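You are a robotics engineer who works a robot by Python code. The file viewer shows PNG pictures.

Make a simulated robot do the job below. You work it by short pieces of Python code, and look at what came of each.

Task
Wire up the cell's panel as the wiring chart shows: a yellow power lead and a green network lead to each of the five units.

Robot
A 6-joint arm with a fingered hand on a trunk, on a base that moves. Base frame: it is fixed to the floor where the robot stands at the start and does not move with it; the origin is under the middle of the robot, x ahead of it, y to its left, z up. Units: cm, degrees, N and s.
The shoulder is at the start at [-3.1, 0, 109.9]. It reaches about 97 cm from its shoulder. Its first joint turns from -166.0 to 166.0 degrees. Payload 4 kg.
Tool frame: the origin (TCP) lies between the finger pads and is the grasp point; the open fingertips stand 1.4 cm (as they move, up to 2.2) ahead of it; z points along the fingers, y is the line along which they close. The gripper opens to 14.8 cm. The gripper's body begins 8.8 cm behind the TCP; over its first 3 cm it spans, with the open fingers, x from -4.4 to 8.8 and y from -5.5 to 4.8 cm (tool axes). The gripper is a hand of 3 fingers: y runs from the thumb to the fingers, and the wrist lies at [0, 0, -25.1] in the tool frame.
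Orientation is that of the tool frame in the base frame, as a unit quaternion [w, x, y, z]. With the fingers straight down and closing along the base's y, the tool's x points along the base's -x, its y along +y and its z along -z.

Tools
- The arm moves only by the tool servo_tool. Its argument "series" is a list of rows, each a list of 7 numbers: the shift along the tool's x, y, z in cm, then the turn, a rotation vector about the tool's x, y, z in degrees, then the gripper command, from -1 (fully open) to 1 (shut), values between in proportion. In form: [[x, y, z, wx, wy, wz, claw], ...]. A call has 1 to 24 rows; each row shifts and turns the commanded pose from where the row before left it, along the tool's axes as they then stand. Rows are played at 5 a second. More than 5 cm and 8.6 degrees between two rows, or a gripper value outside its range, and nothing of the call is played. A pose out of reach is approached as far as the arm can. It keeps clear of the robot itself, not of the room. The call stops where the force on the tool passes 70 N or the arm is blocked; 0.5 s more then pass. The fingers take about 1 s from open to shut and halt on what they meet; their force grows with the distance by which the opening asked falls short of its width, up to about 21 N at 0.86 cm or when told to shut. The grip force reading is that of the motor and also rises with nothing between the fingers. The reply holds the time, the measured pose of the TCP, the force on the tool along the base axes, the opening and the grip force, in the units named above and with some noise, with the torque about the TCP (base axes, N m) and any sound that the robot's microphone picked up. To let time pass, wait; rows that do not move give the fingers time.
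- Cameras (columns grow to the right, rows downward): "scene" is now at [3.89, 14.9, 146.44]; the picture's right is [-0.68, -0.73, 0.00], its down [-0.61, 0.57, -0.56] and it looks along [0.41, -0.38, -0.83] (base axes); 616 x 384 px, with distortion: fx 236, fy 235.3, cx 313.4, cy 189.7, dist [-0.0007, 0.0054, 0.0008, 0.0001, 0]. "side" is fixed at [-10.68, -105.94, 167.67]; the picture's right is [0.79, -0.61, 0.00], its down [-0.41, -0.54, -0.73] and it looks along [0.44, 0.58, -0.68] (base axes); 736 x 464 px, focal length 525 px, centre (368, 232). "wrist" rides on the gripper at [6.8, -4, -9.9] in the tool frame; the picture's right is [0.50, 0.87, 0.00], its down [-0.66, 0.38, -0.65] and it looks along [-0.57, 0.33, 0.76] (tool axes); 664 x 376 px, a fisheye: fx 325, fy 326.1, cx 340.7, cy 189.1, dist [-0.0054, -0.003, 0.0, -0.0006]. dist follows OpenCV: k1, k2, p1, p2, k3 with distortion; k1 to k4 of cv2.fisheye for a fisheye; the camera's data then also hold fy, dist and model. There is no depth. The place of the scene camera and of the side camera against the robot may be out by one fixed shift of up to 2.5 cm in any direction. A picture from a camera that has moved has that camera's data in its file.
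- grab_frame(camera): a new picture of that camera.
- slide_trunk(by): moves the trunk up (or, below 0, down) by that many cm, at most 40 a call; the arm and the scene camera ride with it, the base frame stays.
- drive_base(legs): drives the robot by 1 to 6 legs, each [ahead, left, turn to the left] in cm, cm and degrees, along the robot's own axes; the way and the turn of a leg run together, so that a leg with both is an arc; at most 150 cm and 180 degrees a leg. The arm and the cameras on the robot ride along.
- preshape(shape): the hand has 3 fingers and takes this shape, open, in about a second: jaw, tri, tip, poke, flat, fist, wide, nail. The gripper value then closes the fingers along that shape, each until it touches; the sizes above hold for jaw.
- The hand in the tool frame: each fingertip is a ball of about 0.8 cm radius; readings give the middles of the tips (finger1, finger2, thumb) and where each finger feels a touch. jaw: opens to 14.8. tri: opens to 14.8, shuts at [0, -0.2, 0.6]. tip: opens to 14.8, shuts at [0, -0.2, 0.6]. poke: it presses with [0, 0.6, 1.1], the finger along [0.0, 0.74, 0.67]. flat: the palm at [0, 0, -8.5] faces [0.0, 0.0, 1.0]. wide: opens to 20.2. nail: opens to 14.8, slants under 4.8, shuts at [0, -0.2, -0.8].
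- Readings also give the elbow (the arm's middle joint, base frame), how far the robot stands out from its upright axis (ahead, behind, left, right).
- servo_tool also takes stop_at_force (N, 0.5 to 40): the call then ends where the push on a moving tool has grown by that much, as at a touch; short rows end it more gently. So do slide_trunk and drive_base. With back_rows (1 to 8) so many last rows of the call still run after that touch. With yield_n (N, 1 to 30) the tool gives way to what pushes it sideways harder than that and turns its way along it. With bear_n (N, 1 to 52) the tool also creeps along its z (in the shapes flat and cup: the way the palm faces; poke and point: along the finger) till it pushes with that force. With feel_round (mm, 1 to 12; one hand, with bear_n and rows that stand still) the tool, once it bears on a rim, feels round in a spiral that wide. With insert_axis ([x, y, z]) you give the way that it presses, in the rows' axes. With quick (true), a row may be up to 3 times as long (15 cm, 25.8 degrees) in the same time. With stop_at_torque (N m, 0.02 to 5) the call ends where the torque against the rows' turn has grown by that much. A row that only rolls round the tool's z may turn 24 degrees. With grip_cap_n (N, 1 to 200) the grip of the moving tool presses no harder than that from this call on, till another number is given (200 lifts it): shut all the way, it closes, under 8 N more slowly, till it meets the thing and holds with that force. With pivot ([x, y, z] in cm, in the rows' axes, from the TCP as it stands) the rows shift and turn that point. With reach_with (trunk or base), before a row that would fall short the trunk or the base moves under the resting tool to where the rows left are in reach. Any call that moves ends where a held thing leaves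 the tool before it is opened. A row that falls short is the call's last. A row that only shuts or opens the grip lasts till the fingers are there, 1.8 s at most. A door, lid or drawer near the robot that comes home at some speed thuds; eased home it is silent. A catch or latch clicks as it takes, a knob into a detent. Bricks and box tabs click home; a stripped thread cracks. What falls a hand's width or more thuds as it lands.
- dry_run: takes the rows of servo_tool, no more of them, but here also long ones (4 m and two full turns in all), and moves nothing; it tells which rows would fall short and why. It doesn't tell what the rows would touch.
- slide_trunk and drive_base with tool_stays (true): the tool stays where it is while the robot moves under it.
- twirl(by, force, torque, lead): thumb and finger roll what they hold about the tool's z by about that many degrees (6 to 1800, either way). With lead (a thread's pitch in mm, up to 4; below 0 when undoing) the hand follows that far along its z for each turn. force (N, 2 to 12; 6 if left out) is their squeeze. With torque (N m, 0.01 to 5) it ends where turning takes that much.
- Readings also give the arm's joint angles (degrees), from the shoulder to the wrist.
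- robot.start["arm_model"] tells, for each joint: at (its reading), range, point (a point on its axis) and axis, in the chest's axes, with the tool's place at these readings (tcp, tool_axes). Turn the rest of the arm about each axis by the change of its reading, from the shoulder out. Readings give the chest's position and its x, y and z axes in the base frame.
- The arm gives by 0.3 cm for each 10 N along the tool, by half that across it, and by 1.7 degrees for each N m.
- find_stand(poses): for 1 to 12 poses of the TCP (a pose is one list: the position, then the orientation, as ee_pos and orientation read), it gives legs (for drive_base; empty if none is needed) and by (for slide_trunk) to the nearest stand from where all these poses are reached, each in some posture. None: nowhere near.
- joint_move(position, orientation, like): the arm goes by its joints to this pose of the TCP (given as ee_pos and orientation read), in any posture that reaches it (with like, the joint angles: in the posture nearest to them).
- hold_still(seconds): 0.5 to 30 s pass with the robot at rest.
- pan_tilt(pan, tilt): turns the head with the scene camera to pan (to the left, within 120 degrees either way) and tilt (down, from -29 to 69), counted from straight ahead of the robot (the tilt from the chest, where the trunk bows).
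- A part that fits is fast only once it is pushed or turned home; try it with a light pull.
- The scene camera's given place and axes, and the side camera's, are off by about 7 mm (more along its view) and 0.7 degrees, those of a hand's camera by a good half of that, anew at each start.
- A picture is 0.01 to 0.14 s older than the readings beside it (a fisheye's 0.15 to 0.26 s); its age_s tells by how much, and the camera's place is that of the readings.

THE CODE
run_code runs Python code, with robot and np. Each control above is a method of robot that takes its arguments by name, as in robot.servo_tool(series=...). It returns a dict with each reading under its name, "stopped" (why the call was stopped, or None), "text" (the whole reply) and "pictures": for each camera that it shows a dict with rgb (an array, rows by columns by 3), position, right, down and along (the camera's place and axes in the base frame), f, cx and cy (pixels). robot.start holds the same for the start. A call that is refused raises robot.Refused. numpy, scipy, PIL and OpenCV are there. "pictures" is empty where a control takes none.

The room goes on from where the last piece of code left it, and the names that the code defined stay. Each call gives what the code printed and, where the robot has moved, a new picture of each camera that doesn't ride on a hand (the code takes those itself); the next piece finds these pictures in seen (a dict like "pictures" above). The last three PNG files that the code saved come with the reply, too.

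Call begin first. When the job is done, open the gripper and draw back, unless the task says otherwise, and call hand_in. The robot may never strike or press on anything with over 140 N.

Request:
begin()

```text
The code runs in /workdir/runs/start0.
time: 0.0
ee_pos: [-16.92, -28.73, 111.65]
orientation: [0.0, -0.001, 1.0, 0.0]
contact_force: [0.6, 0.0, 0.1]
torque: [0.0, 0.03, 0.03]
grip_width: 14.78
gripper_force: 0.0
shape: jaw
fingertips: [[7.17, 4.11, 0.59], [-7.1, 4.12, 0.59], [-0.03, -8.26, 0.49]]
joint angles: [122.0, -3.1, 0.0, 121.8, 8.2, 66.3, 144.4]
elbow: [1.76, -1.48, 147.16]
trunk travel left (down, up): [-25.1, 6.6]
robot x, y, heading: [-0.13, 0.42, -0.2]
stands out: [26.0, 29.2, 35.0, 37.8]
chest position: [-6.02, -0.01, 110.39]
chest axes: [[0.9882, 0.0, -0.1534], [0.0, 1.0, 0.0], [0.1534, 0.0, 0.9882]]
head pan, tilt: [-43.1, 56.2]
at 0 s; pictures: scene, side
```

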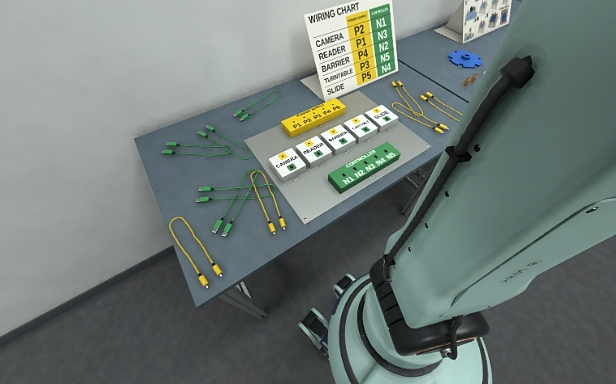

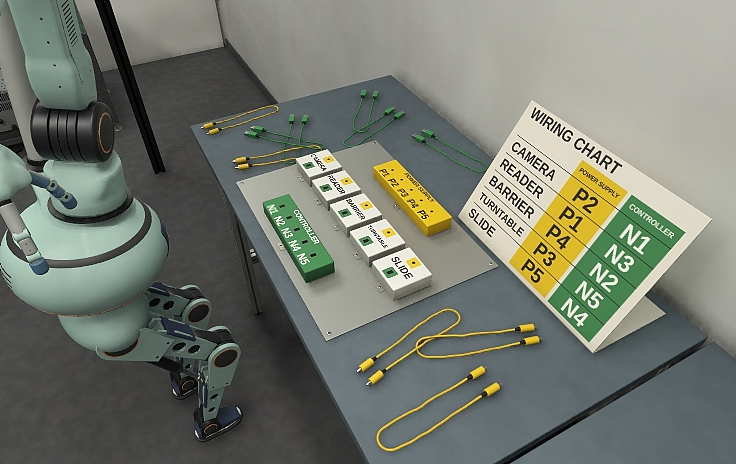

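```python
import time, cv2
from PIL import Image
s=robot.start
for k,v in s.items():
    if k!='pictures': print(k, v)
for k,p in s['pictures'].items():
    print(k,{a:b for a,b in p.items() if a!='rgb'})
def up(rgb,name,k=2,box=None):
    im=Image.fromarray(rgb)
    if box: im=im.crop(box)
    im=im.resize((int(im.width*k),int(im.height*k)),Image.BICUBIC); im.save(name)
up(s['pictures']['scene']['rgb'],'a.png',4,(130,0,500,310))
up(s['pictures']['side']['rgb'],'b.png',2.5,(170,60,736,464))
w=robot.grab_frame(camera='wrist'); print(w.keys()); print(w['text'])
```

```text
stopped None
text time: 0.0
ee_pos: [-16.92, -28.73, 111.65]
orientation: [0.0, -0.001, 1.0, 0.0]
contact_force: [0.6, 0.0, 0.1]
torque: [0.0, 0.03, 0.03]
grip_width: 14.78
gripper_force: 0.0
shape: jaw
fingertips: [[7.17, 4.11, 0.59], [-7.1, 4.12, 0.59], [-0.03, -8.26, 0.49]]
joint angles: [122.0, -3.1, 0.0, 121.8, 8.2, 66.3, 144.4]
elbow: [1.76, -1.48, 147.16]
trunk travel left (down, up): [-25.1, 6.6]
robot x, y, heading: [-0.13, 0.42, -0.2]
stands out: [26.0, 29.2, 35.0, 37.8]
chest position: [-6.02, -0.01, 110.39]
chest axes: [[0.9882, 0.0, -0.1534], [0.0, 1.0, 0.0], [0.1534, 0.0, 0.9882]]
head pan, tilt: [-43.1, 56.2]
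time 0.0
ee_pos [-16.92, -28.73, 111.65]
orientation [0.0, -0.001, 1.0, 0.0]
contact_force [0.6, 0.0, 0.1]
torque [0.0, 0.03, 0.03]
grip_width 14.78
gripper_force 0.0
shape jaw
fingertips [[7.17, 4.11, 0.59], [-7.1, 4.12, 0.59], [-0.03, -8.26, 0.49]]
joint angles [122.0, -3.1, 0.0, 121.8, 8.2, 66.3, 144.4]
elbow [1.76, -1.48, 147.16]
trunk travel left (down, up) [-25.1, 6.6]
robot x, y, heading [-0.13, 0.42, -0.2]
stands out [26.0, 29.2, 35.0, 37.8]
chest position [-6.02, -0.01, 110.39]
chest axes [[0.9882, 0.0, -0.1534], [0.0, 1.0, 0.0], [0.1534, 0.0, 0.9882]]
head pan, tilt [-43.1, 56.2]
arm_model {'at': [122.03, -3.14, 0.0, 121.77, 8.17, 66.29, 144.36], 'range': [[-164.0, 164.0], [-84.0, 118.0], [0.0, 0.0], [2.0, 147.0], [-164.0, 164.0], [-115.0, 115.0], [-172.0, 172.0]], 'point': [[3.0, 0.0, -16.75], [3.0, 0.0, 0.0], [3.33, 0.52, 11.22], [2.07, -1.48, 37.59], [-4.04, -11.25, 35.63], [-14.98, -28.74, 24.37], [-13.91, -28.74, 17.45]], 'axis': [[0.0, 0.0, -1.0], [0.8477, -0.5304, 0.0], [0.0, 0.0, 0.0], [0.8477, -0.5304, 0.0], [-0.4656, -0.7441, -0.4791], [0.803, -0.5828, 0.1248], [0.1535, -0.0001, -0.9881]], 'slides': [False, False, False, False, False, False, False], 'tcp': [-11.13, -28.74, -0.4], 'tool_axes': [[-0.9881, 0.0001, -0.1535], [0.0001, 1.0, -0.0001], [0.1535, -0.0001, -0.9881]]}
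scene {'position': array([  3.89,  14.9 , 146.44]), 'right': array([-0.683 , -0.7304,  0.    ]), 'down': array([-0.6071,  0.5677, -0.556 ]), 'along': array([ 0.4061, -0.3798, -0.8312]), 'f': 236.0, 'cx': 313.4, 'cy': 189.7, 'fy': 235.3, 'dist': array([-0.0007,  0.0054,  0.0008,  0.0001,  0.    ]), 'model': 'radial', 'age_s': 0.042}
wrist {'position': array([-24.01, -32.7 , 121.67]), 'right': array([-4.999e-01,  8.661e-01,  6.000e-04]), 'down': array([0.6559, 0.3781, 0.6534]), 'along': array([ 0.5656,  0.327 , -0.757 ]), 'f': 325.0, 'cx': 340.7, 'cy': 189.1, 'fy': 326.1, 'dist': array([-0.0054, -0.003 ,  0.    , -0.0006]), 'model': 'fisheye', 'age_s': 0.21}
side {'position': array([ -10.68, -105.94,  167.67]), 'right': array([ 0.7942, -0.6077,  0.    ]), 'down': array([-0.4148, -0.542 , -0.7309]), 'along': array([ 0.4441,  0.5804, -0.6825]), 'f': 524.8, 'cx': 368.0, 'cy': 232.0, 'age_s': 0.044}
dict_keys(['stopped', 'text', 'taken', 'pictures'])
taken
at 0 s; pictures: a.png, b.png
```

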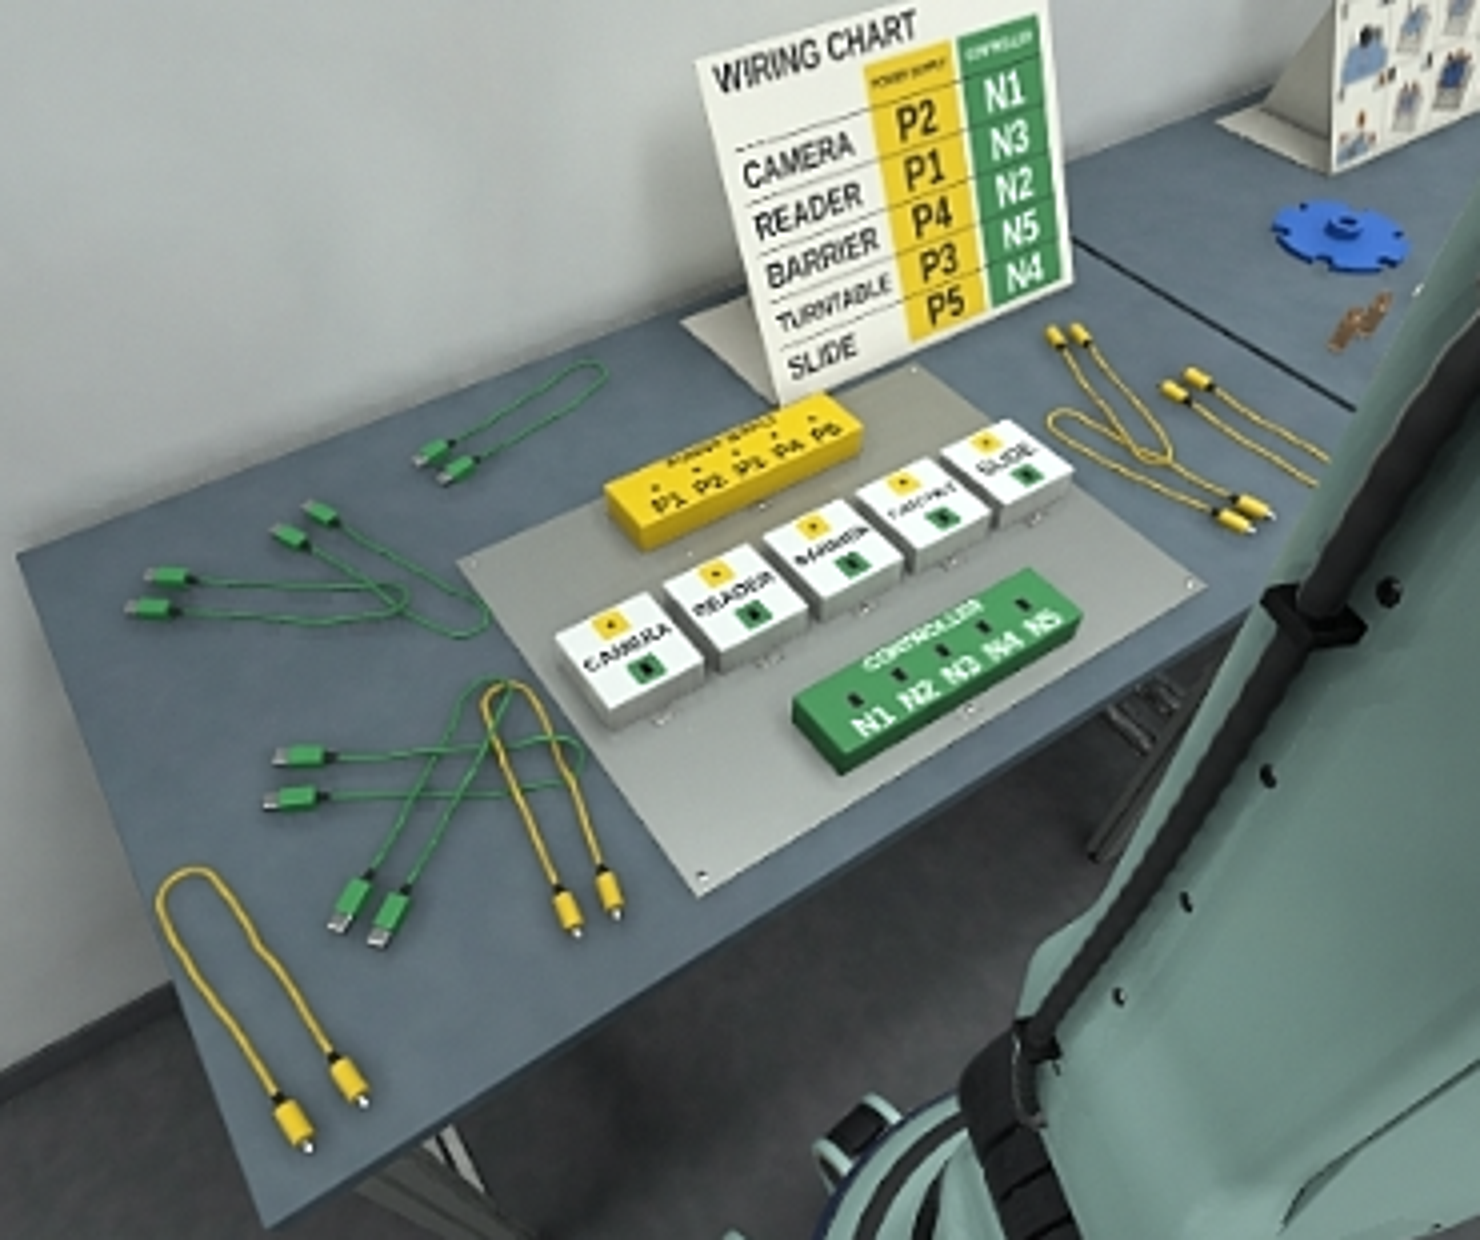

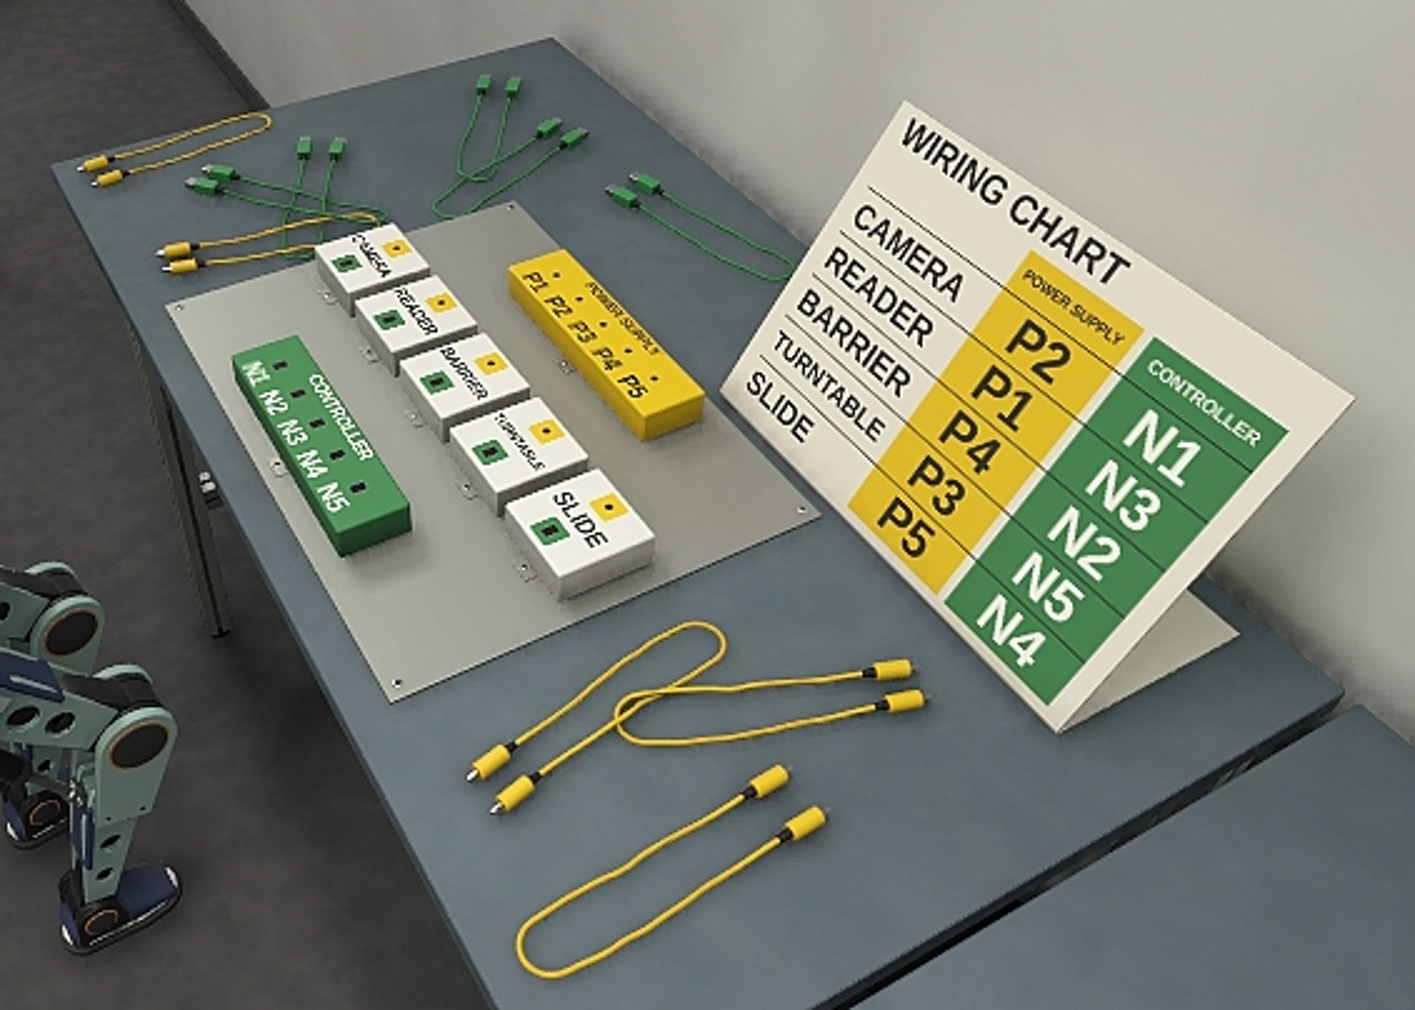

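```python
lib = r'''
import numpy as np, cv2, time
from PIL import Image, ImageDraw
from scipy.spatial.transform import Rotation as Rot
np.set_printoptions(precision=2,suppress=True,linewidth=150)
def camR(p): return np.array([p['right'],p['down'],p['along']],float).T
def Kof(p): return np.array([[p['f'],0,p['cx']],[0,p.get('fy',p['f']),p['cy']],[0,0,1.]])
def rays_c(p,uv):
    uv=np.asarray(uv,float).reshape(-1,1,2)
    if p.get('model')=='fisheye':
        x=(uv[:,0,0]-p['cx'])/p['f']; y=(uv[:,0,1]-p['cy'])/p['fy']; td=np.hypot(x,y)+1e-12; k=p['dist']; t=td.copy()
        for _ in range(10): t=td/(1+k[0]*t**2+k[1]*t**4+k[2]*t**6+k[3]*t**8)
        return np.c_[np.sin(t)*x/td,np.sin(t)*y/td,np.cos(t)]
    n=cv2.undistortPoints(uv,Kof(p),np.asarray(p.get('dist',np.zeros(5)),float)).reshape(-1,2)
    d=np.c_[n,np.ones(len(n))]; return d/np.linalg.norm(d,axis=1)[:,None]
def rays(p,uv): return rays_c(p,uv)@camR(p).T
def proj_c(p,c):
    c=np.asarray(c,float).reshape(-1,3)
    if p.get('model')=='fisheye':
        r=np.hypot(c[:,0],c[:,1])+1e-12; t=np.arctan2(r,c[:,2]); k=p['dist']; td=t*(1+k[0]*t**2+k[1]*t**4+k[2]*t**6+k[3]*t**8)
        return np.c_[p['f']*td*c[:,0]/r+p['cx'],p['fy']*td*c[:,1]/r+p['cy']]
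    x=c[:,0]/c[:,2]; y=c[:,1]/c[:,2]; k=np.asarray(p.get('dist',np.zeros(5))); r2=x*x+y*y; g=1+k[0]*r2+k[1]*r2**2+k[4]*r2**3
    xd=x*g+2*k[2]*x*y+k[3]*(r2+2*x*x); yd=y*g+k[2]*(r2+2*y*y)+2*k[3]*x*y
    return np.c_[p['f']*xd+p['cx'],p.get('fy',p['f'])*yd+p['cy']]
def proj(p,X): return proj_c(p,(np.asarray(X,float).reshape(-1,3)-p['position'])@camR(p))
def onz(p,uv,z):
    d=rays(p,uv); t=(z-p['position'][2])/d[:,2]; return p['position']+d*t[:,None]
def tri(obs):
    A=np.zeros((3,3));b=np.zeros(3);L=[]
    for p,uv in obs:
        d=rays(p,uv)[0]; M=np.eye(3)-np.outer(d,d); A+=M; b+=M@p['position']; L.append((M,p['position']))
    X=np.linalg.solve(A,b); return X,np.array([np.linalg.norm(M@(X-o)) for M,o in L])
def up(rgb,name,k=2,box=None):
    im=Image.fromarray(rgb)
    if box: im=im.crop(box)
    im=im.resize((int(im.width*k),int(im.height*k)),Image.BICUBIC)
    if name: im.save(name)
    return im
def q2R(q): return Rot.from_quat([q[1],q[2],q[3],q[0]]).as_matrix()
def R2q(R):
    q=Rot.from_matrix(R).as_quat(); return [float(q[3]),float(q[0]),float(q[1]),float(q[2])]
def rv(axis,deg): 
    a=np.asarray(axis,float); return Rot.from_rotvec(a/np.linalg.norm(a)*np.radians(deg)).as_matrix()
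def ortho(p,x0,x1,y0,y1,z,s=20):
    # top view: up = +x, left = +y
    ys=np.arange(y1,y0,-1/s); xs=np.arange(x1,x0,-1/s); Y,X=np.meshgrid(ys,xs)
    uv=proj(p,np.c_[X.ravel(),Y.ravel(),np.full(X.size,z)]).astype(np.float32)
    return cv2.remap(p['rgb'],uv[:,0].reshape(X.shape),uv[:,1].reshape(X.shape),cv2.INTER_CUBIC)
def grid(img,x1,y1,s,step=5):
    im=Image.fromarray(img); d=ImageDraw.Draw(im); H,W=img.shape[:2]
    x=np.floor(x1/step)*step
    while (x1-x)*s<H:
        d.line([(0,(x1-x)*s),(10,(x1-x)*s)],fill=(255,0,0)); d.text((12,(x1-x)*s-5),'%g'%x,fill=(255,0,0))
        y=np.floor(y1/step)*step
        while (y1-y)*s<W:
            u,v=(y1-y)*s,(x1-x)*s; d.line([(u-2,v),(u+2,v)],fill=(255,0,0)); d.line([(u,v-2),(u,v+2)],fill=(255,0,0)); y-=step
        x-=step
    y=np.floor(y1/step)*step
    while (y1-y)*s<W:
        d.line([((y1-y)*s,0),((y1-y)*s,10)],fill=(255,0,0)); d.text(((y1-y)*s-6,12),'%g'%y,fill=(255,0,0)); y-=step
    return im
'''
open('lib1.py','w').write(lib); exec(lib)
sc=s['pictures']['scene']; sd=s['pictures']['side']
A=lambda u,v:(130+u/4-.5,v/4-.5); B=lambda u,v:(170+u/2.5-.5,60+v/2.5-.5)
pts={'tabNL':((268,1228),(52,165)),'tabFL':((18,553),(552,38)),'plNL':((702,877),(179,307)),'plFL':((474,564),(512,208)),'plFR':((914,370),(801,511)),'plNR':((1190,584),(398,683)),
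'P1':((656,488),(556,275)),'P5':((812,419),(655,379)),'N1':((854,699),(280,365)),'N5':((1024,605),(359,488)),'camY':((611,624),(397,248)),'camG':((646,668),(346,263)),'slY':((987,441),(608,507)),'slG':((1027,473),(549,529)),'chTL':((696,60),(905,101)),'chBL':((780,404),(720,392)),'chBR':((1073,284),(1058,733))}
for k,(a,b) in pts.items(): print(k,*tri([(sc,A(*a)),(sd,B(*b))]))
up(w['pictures']['wrist']['rgb'],'a.png',1.5)
```

```text
tabNL [28.01 28.95 87.17] [0.36 0.36]
tabFL [94.1  19.09 86.55] [0.38 0.38]
plNL [27.42 -3.81 87.2 ] [0.12 0.12]
plFL [64.7  -9.91 86.83] [0.4 0.4]
plFR [ 56.81 -60.51  86.4 ] [0.03 0.03]
plNR [ 19.6  -54.35  86.36] [0.12 0.12]
P1 [ 57.94 -25.77  90.18] [0.23 0.23]
P5 [ 55.38 -43.15  89.94] [0.13 0.13]
N1 [ 29.37 -21.07  90.27] [0.02 0.02]
N5 [ 26.67 -38.4   89.94] [0.01 0.01]
camY [ 47.91 -12.55  90.32] [0.24 0.24]
camG [ 42.43 -11.62  90.39] [0.18 0.18]
slY [ 41.7  -52.59  89.95] [0.06 0.06]
slG [ 36.33 -51.58  90.  ] [0.08 0.08]
chTL [ 76.47 -48.11 112.69] [0.34 0.34]
chBL [ 61.86 -45.57  86.83] [0.08 0.08]
chBR [ 55.48 -87.17  86.04] [0.05 0.05]
at 0 s; pictures: a.png
```

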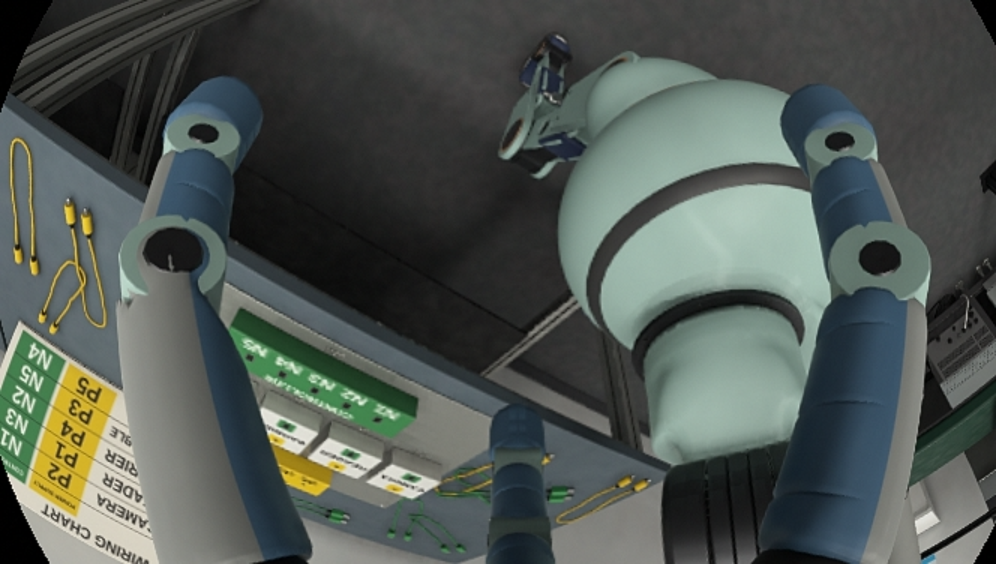

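```python
a=grid(ortho(sc,10,98,-100,35,87.2,10),98,35,10,10); a.save('a.png')
b=grid(ortho(sd,10,98,-100,35,87.2,10),98,35,10,10); b.save('b.png')
```

```text
at 0 s; pictures: a.png, b.png
```

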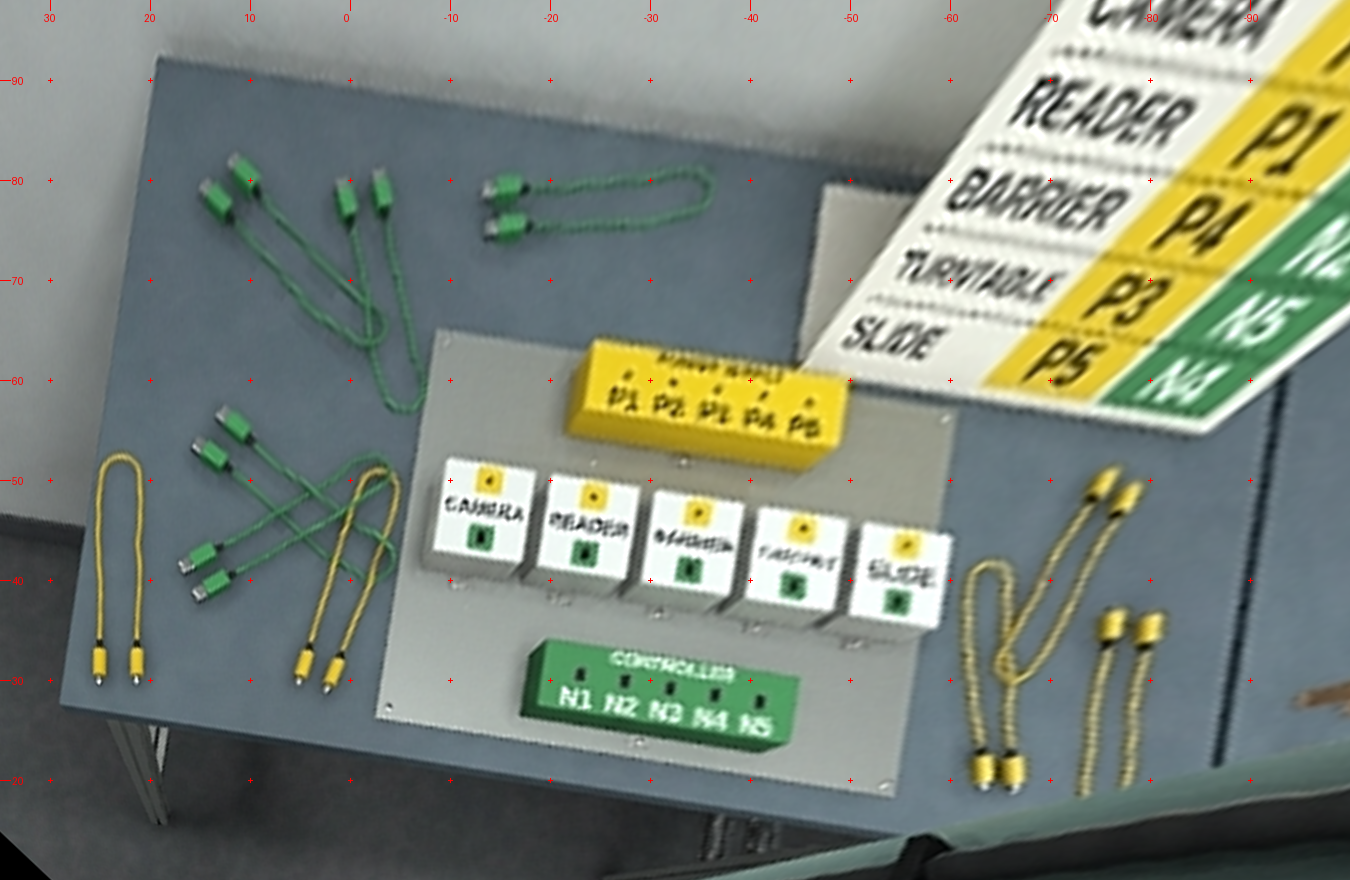

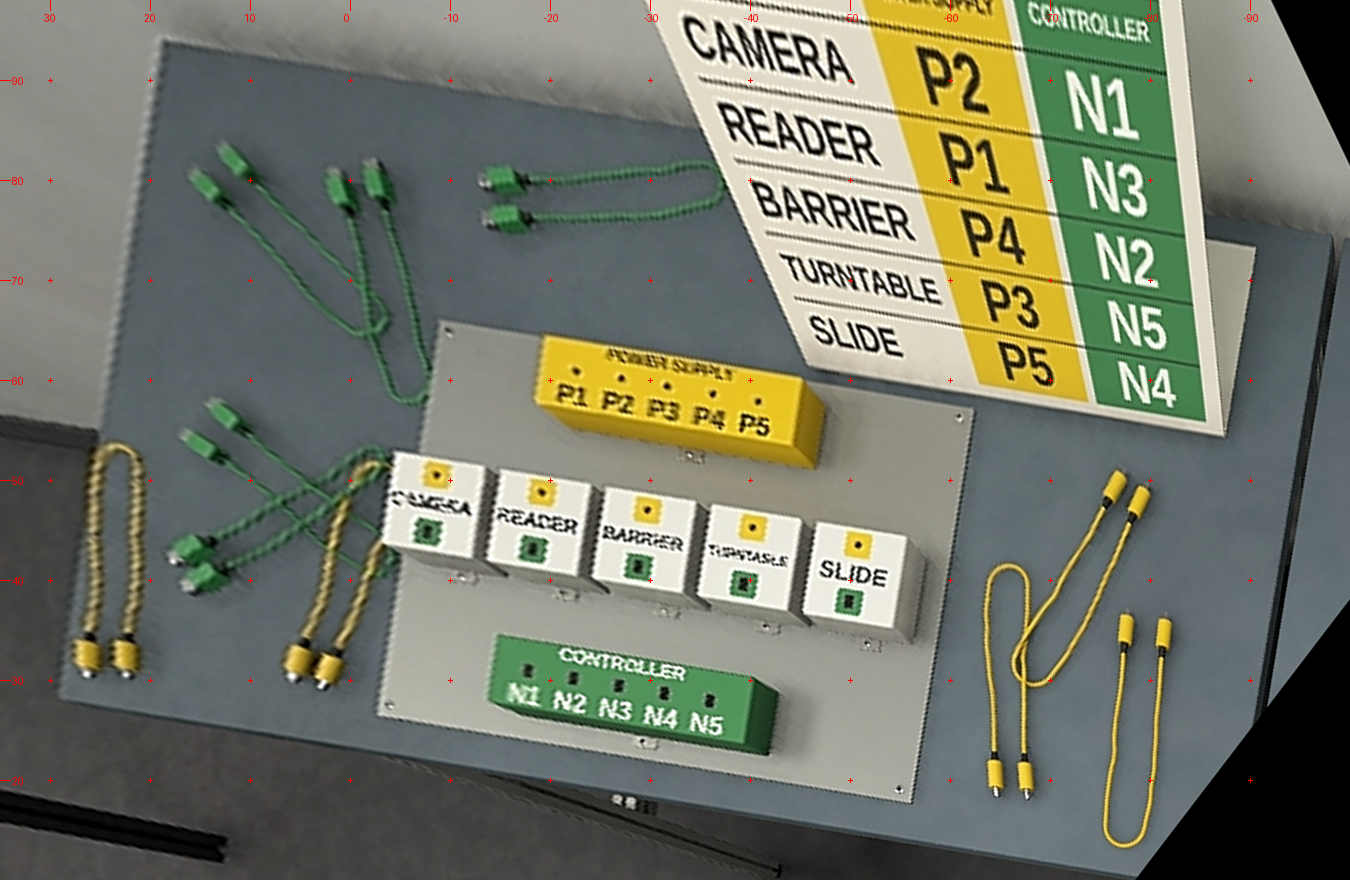

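```python
def wr():
    return robot.grab_frame(camera='wrist')['pictures']['wrist']
ims=[]
for shp in ['jaw','tip','nail']:
    r=robot.preshape(shape=shp); print(shp,r['fingertips'],r['grip_width'])
    for g in [-0.5,0,0.3,0.5,0.6,0.7,0.8,0.9,1.0]:
        r=robot.servo_tool(series=[[0,0,0,0,0,0,g]]*3)
        print(g,r['grip_width'],r['gripper_force'],r['fingertips'],list(r['pictures'].keys()))
        if g in (0.7,): robot.hold_still(seconds=0.5); ims.append(wr()['rgb'])
    robot.hold_still(seconds=0.5);ims.append(wr()['rgb'])
print(r['text'])
Image.fromarray(np.vstack([np.hstack(ims[i:i+2]) for i in (0,2,4)])).save('a.png')
```

```text
jaw [[7.17, 4.11, 0.59], [-7.1, 4.12, 0.59], [-0.03, -8.26, 0.49]] 14.78
-0.5 11.09 0.1 [[5.4, 3.21, 0.75], [-5.46, 3.18, 0.62], [0.02, -6.45, 0.58]] []
0 7.4 0.0 [[3.9, 2.17, 0.68], [-3.99, 2.25, 0.66], [-0.04, -4.48, 0.61]] []
0.3 5.25 0.0 [[3.05, 1.7, 0.57], [-2.91, 1.64, 0.46], [-0.02, -3.37, 0.63]] []
0.5 3.74 0.1 [[2.31, 1.47, 0.6], [-2.21, 1.24, 0.61], [-0.02, -2.75, 0.63]] []
0.6 2.95 0.0 [[1.86, 1.16, 0.59], [-1.97, 1.18, 0.59], [-0.03, -2.31, 0.63]] []
0.7 2.27 0.0 [[1.69, 0.98, 0.54], [-1.66, 0.93, 0.59], [0.03, -1.93, 0.49]] []
0.8 1.49 0.0 [[1.27, 0.69, 0.58], [-1.37, 0.84, 0.58], [-0.05, -1.48, 0.55]] []
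0.9 0.63 0.1 [[0.93, 0.46, 0.63], [-1.06, 0.49, 0.64], [0.01, -1.15, 0.61]] []
1.0 0.0 20.9 [[0.44, 0.53, 0.45], [-0.6, 0.31, 0.47], [-0.05, -0.41, 0.54]] []
tip [[6.57, 3.65, 0.89], [-6.5, 3.74, 0.9], [0.02, -7.92, 0.63]] 13.83
-0.5 10.63 0.1 [[5.42, 3.12, 0.54], [-5.35, 3.13, 0.6], [0.01, -6.31, 0.64]] []
0 7.41 0.1 [[3.8, 2.24, 0.53], [-3.93, 2.21, 0.59], [-0.06, -4.51, 0.6]] []
0.3 5.24 0.1 [[2.88, 1.62, 0.66], [-2.81, 1.71, 0.61], [0.0, -3.37, 0.59]] []
0.5 3.84 0.0 [[2.33, 1.29, 0.56], [-2.23, 1.32, 0.58], [0.02, -2.54, 0.54]] []
0.6 3.01 0.1 [[1.94, 1.06, 0.44], [-1.94, 1.08, 0.49], [-0.01, -2.32, 0.63]] []
0.7 2.2 0.1 [[1.59, 0.87, 0.58], [-1.6, 0.96, 0.58], [0.08, -1.83, 0.59]] []
0.8 1.54 0.0 [[1.28, 0.62, 0.61], [-1.29, 0.76, 0.53], [0.01, -1.48, 0.63]] []
0.9 0.65 0.0 [[0.93, 0.65, 0.61], [-1.04, 0.6, 0.59], [-0.01, -1.09, 0.57]] []
1.0 0.0 21.1 [[0.49, 0.39, 0.55], [-0.5, 0.4, 0.67], [-0.08, -0.58, 0.48]] []
nail [[6.83, 3.86, 0.65], [-6.86, 3.85, 0.78], [0.02, -7.89, 0.71]] 13.83
-0.5 10.89 0.1 [[5.49, 3.21, 0.52], [-5.36, 3.16, 0.61], [-0.01, -6.28, 0.61]] []
0 7.26 0.0 [[3.86, 2.3, 0.56], [-3.92, 2.31, 0.64], [0.02, -4.49, 0.63]] []
0.3 5.18 0.1 [[2.96, 1.71, -0.57], [-2.86, 1.7, -0.57], [0.0, -3.47, -0.5]] []
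0.5 3.61 0.1 [[2.13, 1.37, -0.76], [-2.33, 1.29, -0.82], [-0.1, -2.69, -0.74]] []
0.6 2.89 0.1 [[1.89, 1.09, -0.83], [-1.94, 1.1, -0.83], [0.0, -2.35, -0.79]] []
0.7 2.16 0.0 [[1.52, 0.91, -0.81], [-1.63, 0.85, -0.82], [0.04, -1.94, -0.78]] []
0.8 1.4 0.0 [[1.33, 0.81, -0.74], [-1.35, 0.9, -0.79], [0.0, -1.54, -0.81]] []
0.9 0.73 0.0 [[0.93, 0.48, -0.81], [-0.97, 0.58, -0.83], [0.05, -1.14, -0.76]] []
1.0 0.0 21.0 [[0.51, 0.3, -0.75], [-0.58, 0.37, -0.86], [-0.02, -0.65, -0.75]] []
time: 43.6
ee_pos: [-16.92, -28.73, 111.65]
orientation: [0.0, -0.001, 1.0, 0.0]
contact_force: [-0.3, 0.0, -0.3]
mean force: [-0.05, 0.08, -0.04]
torque: [-0.01, 0.0, -0.02]
grip_width: 0.0
gripper_force: 21.0
shape: nail
fingertips: [[0.51, 0.3, -0.75], [-0.58, 0.37, -0.86], [-0.02, -0.65, -0.75]]
joint angles: [122.0, -3.1, 0.0, 121.8, 8.2, 66.3, 144.4]
elbow: [1.76, -1.48, 147.16]
joints allow a turn about the tool's z of: [20.0, -310.0]
trunk travel left (down, up): [-25.1, 6.6]
robot x, y, heading: [-0.13, 0.42, -0.2]
stands out: [26.0, 29.2, 35.0, 34.9]
chest position: [-6.02, -0.01, 110.39]
chest axes: [[0.9882, 0.0, -0.1534], [0.0, 1.0, 0.0], [0.1534, 0.0, 0.9882]]
head pan, tilt: [-43.1, 56.2]
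at 44 s; pictures: scene, side, a.png
```

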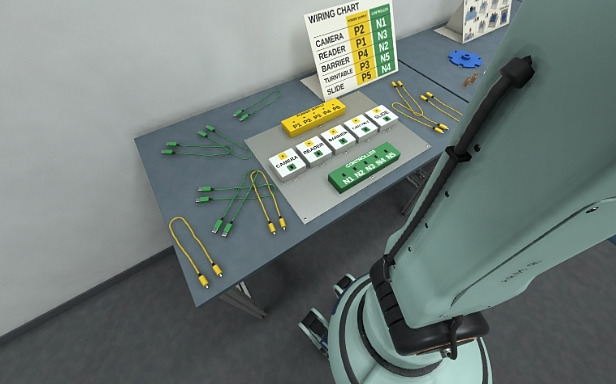

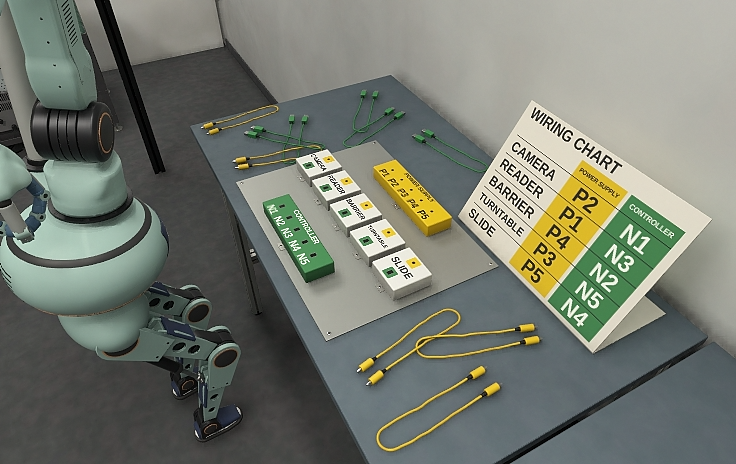

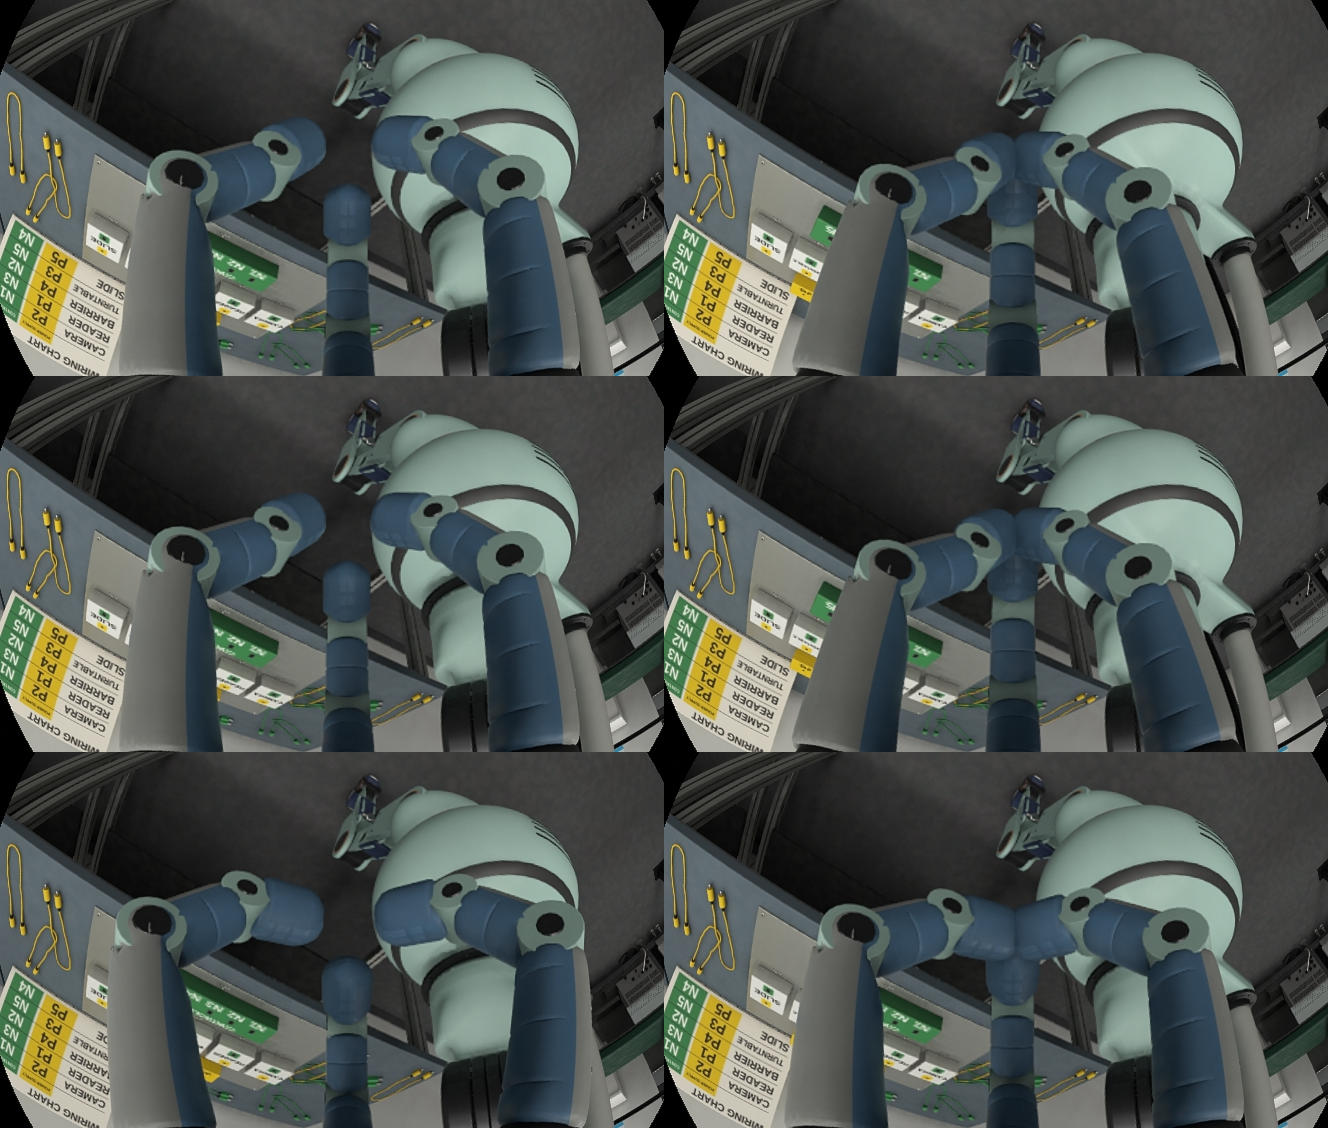

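```python
lib = r'''
AM=robot.start['arm_model']
Q0=np.array(AM['at']); QR=np.array(AM['range']); QP=np.array(AM['point']); QA=np.array(AM['axis'])
T0p=np.array(AM['tcp']); T0R=Rot.from_matrix(np.array(AM['tool_axes']).T).as_matrix()
class S: pass
st=S(); st.g=-1
def upd(r):
    if 'ee_pos' in r:
        st.r=r; st.p=np.array(r['ee_pos'],float); st.R=q2R(r['orientation']); st.q=np.array(r['joint angles'],float)
        st.cp=np.array(r['chest position'],float); st.cR=Rot.from_matrix(np.array(r['chest axes']).T).as_matrix()
    return r
def fk(q,full=False,ch=None):
    cp,cR=ch if ch is not None else (st.cp,st.cR)
    R=np.eye(3);t=np.zeros(3);P=[];A=[]
    for i in range(7):
        P.append(R@QP[i]+t);A.append(R@QA[i])
        if i==2: continue
        Ri=rv(QA[i],q[i]-Q0[i]); t=t+R@(QP[i]-Ri@QP[i]); R=R@Ri
    p=cp+cR@(R@T0p+t); Rt=cR@R@T0R
    if full: return p,Rt,np.array(P)@cR.T+cp,np.array(A)@cR.T
    return p,Rt
JI=[0,1,3,4,5,6]
def ik(p,R,q0,ch=None,it=40):
    q=np.array(q0,float)
    for _ in range(it):
        pp,RR,P,A=fk(q,True,ch)
        e=np.r_[p-pp,25*Rot.from_matrix(R@RR.T).as_rotvec()]
        if np.linalg.norm(e)<0.01: break
        J=np.array([np.r_[np.cross(A[i],pp-P[i]),25*A[i]] for i in JI]).T
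        dq=np.degrees(np.linalg.solve(J.T@J+0.3*np.eye(6),J.T@e)); m=np.abs(dq).max()
        if m>20: dq*=20/m
        q[JI]+=dq
    return q,np.linalg.norm(e)
def margin(q): return min(min(q[i]-QR[i,0],QR[i,1]-q[i]) for i in JI)
def iks(p,R,ch=None):
    cp,cR=ch if ch is not None else (st.cp,st.cR)
    w=cR.T@(p-25.1*R[:,2]-cp); h=-np.degrees(np.arctan2(w[1],w[0]-3))
    q,e=ik(p,R,[h,30,0,80,0,60,0],ch,80)
    if e>0.05 or q[3]<0:
        for j5,j7 in((90,90),(-90,-90),(0,170),(90,-90),(-90,90)):
            q,e=ik(p,R,[h,30,0,80,j5,40,j7],ch,80)
            if e<0.05 and q[3]>0: break
        else: return []
    wrap=lambda a:(a+180)%360-180
    q=wrap(q); q2=q.copy(); q2[4]=wrap(q[4]+180); q2[5]=-q[5]; q2[6]=wrap(q[6]+180)
    return sorted([q,q2],key=lambda x:-margin(x))
def Rt(psi,a=0,roll=0):
    t=np.array([np.cos(np.radians(psi)),np.sin(np.radians(psi)),0]); dn=np.array([0,0,-1.]); s_,c_=np.sin(np.radians(a)),np.cos(np.radians(a))
    z=s_*t+c_*dn; y=-c_*t+s_*dn
    return np.array([np.cross(y,z),y,z]).T@rv([0,0,1],roll)
def path(p0,R0,p1,R1,step=4,ang=7,n=None):
    w=Rot.from_matrix(R0.T@R1).as_rotvec()
    if n is None: n=max(1,int(np.ceil(max(np.linalg.norm(p1-p0)/step,np.degrees(np.linalg.norm(w))/ang))))
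    return [(p0+(p1-p0)*k/n,R0@Rot.from_rotvec(w*k/n).as_matrix()) for k in range(1,n+1)]
def torows(p0,R0,poses,g):
    rows=[]
    for k,(p,R) in enumerate(poses):
        rows.append([float(x) for x in np.r_[R0.T@(p-p0),np.degrees(Rot.from_matrix(R0.T@R).as_rotvec()),g[k] if np.ndim(g) else g]]); p0,R0=p,R
    return rows
def checkpath(poses,q=None,ch=None):
    q=st.q.copy() if q is None else q; m=999; jump=0
    for p,R in poses:
        q2,e=ik(p,R,q,ch)
        if e>0.1: return -999,999,q2
        jump=max(jump,np.abs(q2-q).max()); q=q2; m=min(m,margin(q))
    return m,jump,q
def servo(rows,**kw):
    for i in range(0,len(rows),24):
        r=upd(robot.servo_tool(series=rows[i:i+24],**kw)); st.g=rows[min(i+23,len(rows)-1)][6]
        if r['stopped']: print('STOP:',r['stopped']); break
    return r
def goto(p=None,R=None,g=None,step=4,ang=7,fix=0,check=True,**kw):
    p=st.p.copy() if p is None else np.array(p,float); R=st.R if R is None else R; g=st.g if g is None else g
    ps=path(st.p,st.R,p,R,step,ang)
    if check:
        m,j,q=checkpath(ps)
        if m<0 or j>45: raise Exception('path infeasible m=%.1f jump=%.1f q=%s'%(m,j,q))
    r=servo(torows(st.p,st.R,ps,g),**kw)
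    for _ in range(fix):
        if r['stopped'] or (np.linalg.norm(p-st.p)<0.03 and np.degrees(Rot.from_matrix(st.R.T@R).magnitude())<0.3): break
        r=servo(torows(st.p,st.R,path(st.p,st.R,p,R,step,ang),g),**kw)
    return r
def rel(d,**kw): return goto(st.p+np.array(d,float),**kw)
def grip(g,n=2,**kw): return servo([[0,0,0,0,0,0,g]]*n,**kw)
def hold(t=0.5): return upd(robot.hold_still(seconds=t))
def shape(s_): st.g=-1; return upd(robot.preshape(shape=s_))
def jm(p,R,like=None):
    kw={} if like is None else dict(like=[float(x) for x in like])
    r=upd(robot.joint_move(position=[float(x) for x in p],orientation=R2q(R),**kw))
    if r['stopped']: print('STOP:',r['stopped'])
    return r
def snap(wait=0.5):
    r=hold(wait); c=robot.grab_frame(camera='wrist')['pictures']['wrist']; c=dict(c); c['tp']=st.p.copy(); c['tR']=st.R.copy(); c['tips']=np.array(r['fingertips']); c['raw']={k:c[k] for k in('position','right','down','along')}
    return recal(c)
HE=None
def recal(c):
    if HE is not None:
        t,Rc=HE; c['position']=c['tp']+c['tR']@t; M=c['tR']@Rc; c['right'],c['down'],c['along']=M.T
    return c
def show(r=None):
    r=r or st.r
    print('t',r['time'],'p',r['ee_pos'],'F',r.get('mean force',r['contact_force']),'T',r['torque'],'w',r['grip_width'],'gf',r['gripper_force'],'q',r['joint angles'],'tips',r['fingertips'],{k:v for k,v in r.items() if 'touch' in k or 'sound' in k or 'feel' in k or 'hear' in k})
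def mosaic(ims,name,nc=2):
    ims=[np.asarray(i) for i in ims]
    while len(ims)%nc: ims.append(np.zeros_like(ims[0]))
    Image.fromarray(np.vstack([np.hstack(ims[i:i+nc]) for i in range(0,len(ims),nc)])).save(name)
'''
open('lib2.py','w').write(lib); exec(lib)
shape('jaw'); print(fk(st.q),st.p)
for p,psi,a in [((35,-10,108),-90,0),((35,-10,108),180,0),((31,3,87.5),165,50),((31,23,87.5),180,50),((78,0,87.5),8,50),((78,12,87.5),35,50),((78,-15,87.5),90,50),((55,12,87.5),45,50),((40,14,87.5),115,50)]:
    print(p,psi,a,iks(np.array(p,float),Rt(psi,a)))
```

```text
(array([-17.05, -28.74, 111.66]), array([[-1.,  0.,  0.],
       [ 0.,  1.,  0.],
       [-0.,  0., -1.]])) [-16.92 -28.73 111.65]
(35, -10, 108) -90 0 [array([  16.35,   -2.95,    0.  ,  114.04,    2.84,   60.47, -107.57]), array([  16.35,   -2.95,    0.  ,  114.04, -177.16,  -60.47,   72.43])]
(35, -10, 108) 180 0 [array([ 16.33,  -2.95,   0.  , 114.03,   2.84,  60.47, -17.55]), array([  16.33,   -2.95,    0.  ,  114.03, -177.16,  -60.47,  162.45])]
(31, 3, 87.5) 165 50 [array([ 2.11, 41.37,  0.  , 98.  , 10.18, 81.26,  6.57]), array([   2.11,   41.37,    0.  ,   98.  , -169.82,  -81.26, -173.43])]
(31, 23, 87.5) 180 50 [array([-23.25,  47.65,   0.  ,  84.71,  15.08,  86.55,  16.99]), array([ -23.25,   47.65,    0.  ,   84.71, -164.92,  -86.55, -163.01])]
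(78, 0, 87.5) 8 50 [array([   2.45,   52.06,    0.  ,   73.  ,  -67.45,   -8.89, -119.25]), array([  2.45,  52.06,   0.  ,  73.  , 112.55,   8.89,  60.75])]
(78, 12, 87.5) 35 50 [array([-0.87, 56.99,  0.  , 62.01, 74.37, 26.41, 83.69]), array([  -0.87,   56.99,    0.  ,   62.01, -105.63,  -26.41,  -96.31])]
(78, -15, 87.5) 90 50 []
(55, 12, 87.5) 45 50 [array([  2.  ,  34.64,   0.  , 115.43, 114.5 ,  38.26,  25.53]), array([   2.  ,   34.64,    0.  ,  115.43,  -65.5 ,  -38.26, -154.47])]
(40, 14, 87.5) 115 50 [array([  3.76,  40.14,   0.  , 101.08,  46.81,  68.46,  27.82]), array([   3.76,   40.14,    0.  ,  101.08, -133.19,  -68.46, -152.18])]
at 45 s; pictures: scene, side
```

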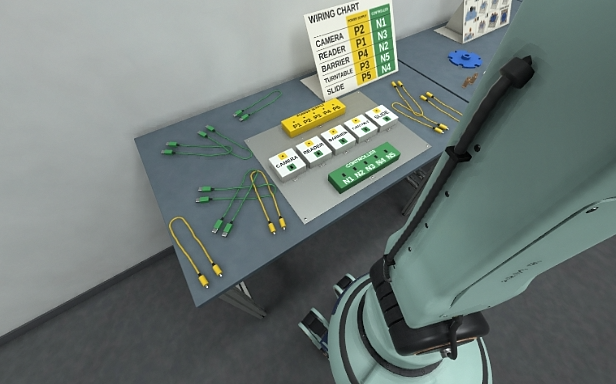

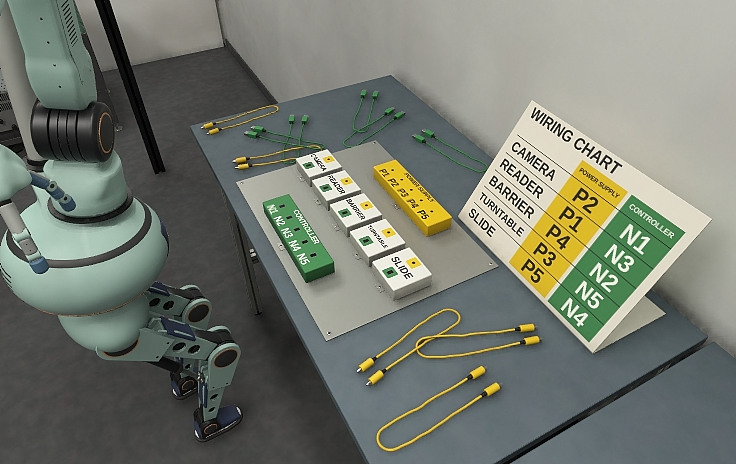

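```python
lib=r'''
def jposes(q1,q0=None):
    q0=st.q if q0 is None else q0
    n=2
    while True:
        ps=[fk(q0+(q1-q0)*k/n) for k in range(n+1)]
        dm=max(np.linalg.norm(ps[i+1][0]-ps[i][0]) for i in range(n)); am=max(np.degrees(Rot.from_matrix(ps[i][1].T@ps[i+1][1]).magnitude()) for i in range(n))
        f=max(dm/4.2,am/7.5,np.abs(q1-q0).max()/n/10)
        if f<=1: return ps
        n=int(n*f)+1
def jgo(q1,zmin=100,g=None,**kw):
    ps=jposes(np.array(q1,float)); lo=min(p[2] for p,_ in ps)
    if lo<zmin: raise Exception('joint path too low %.1f'%lo)
    return servo(torows(ps[0][0],ps[0][1],ps[1:],st.g if g is None else g),**kw)
def far(p,R,zmin=100,k=0,g=None):
    p=np.array(p,float); q=iks(p,R)[k]
    if margin(q)<1: raise Exception('limits %s'%q)
    r=jgo(q,zmin,g)
    if r['stopped']: return r
    return goto(p,R,fix=1)
'''
open('lib3.py','w').write(lib); exec(lib)
far((33,-20,108),Rt(171.3)); show()
c=snap(); up(c['rgb'],'a.png',2)
print(c['tR'].T@(c['position']-c['tp']), c['tR'].T@camR(c))
```

```text
t 53.9 p [33.02, -19.84, 108.0] F [-0.7, -0.1, -0.2] T [0.01, 0.02, -0.01] w 14.67 gf 0.1 q [32.1, 0.6, 0.0, 110.7, 5.6, 61.3, -25.9] tips [[7.09, 4.12, 0.6], [-7.05, 4.05, 0.62], [0.02, -8.16, 0.58]] {}
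[ 6.66 -4.1  -9.99] [[ 0.5  -0.66 -0.57]
 [ 0.87  0.38  0.33]
 [-0.   -0.65  0.76]]
at 54 s; pictures: scene, side, a.png
```

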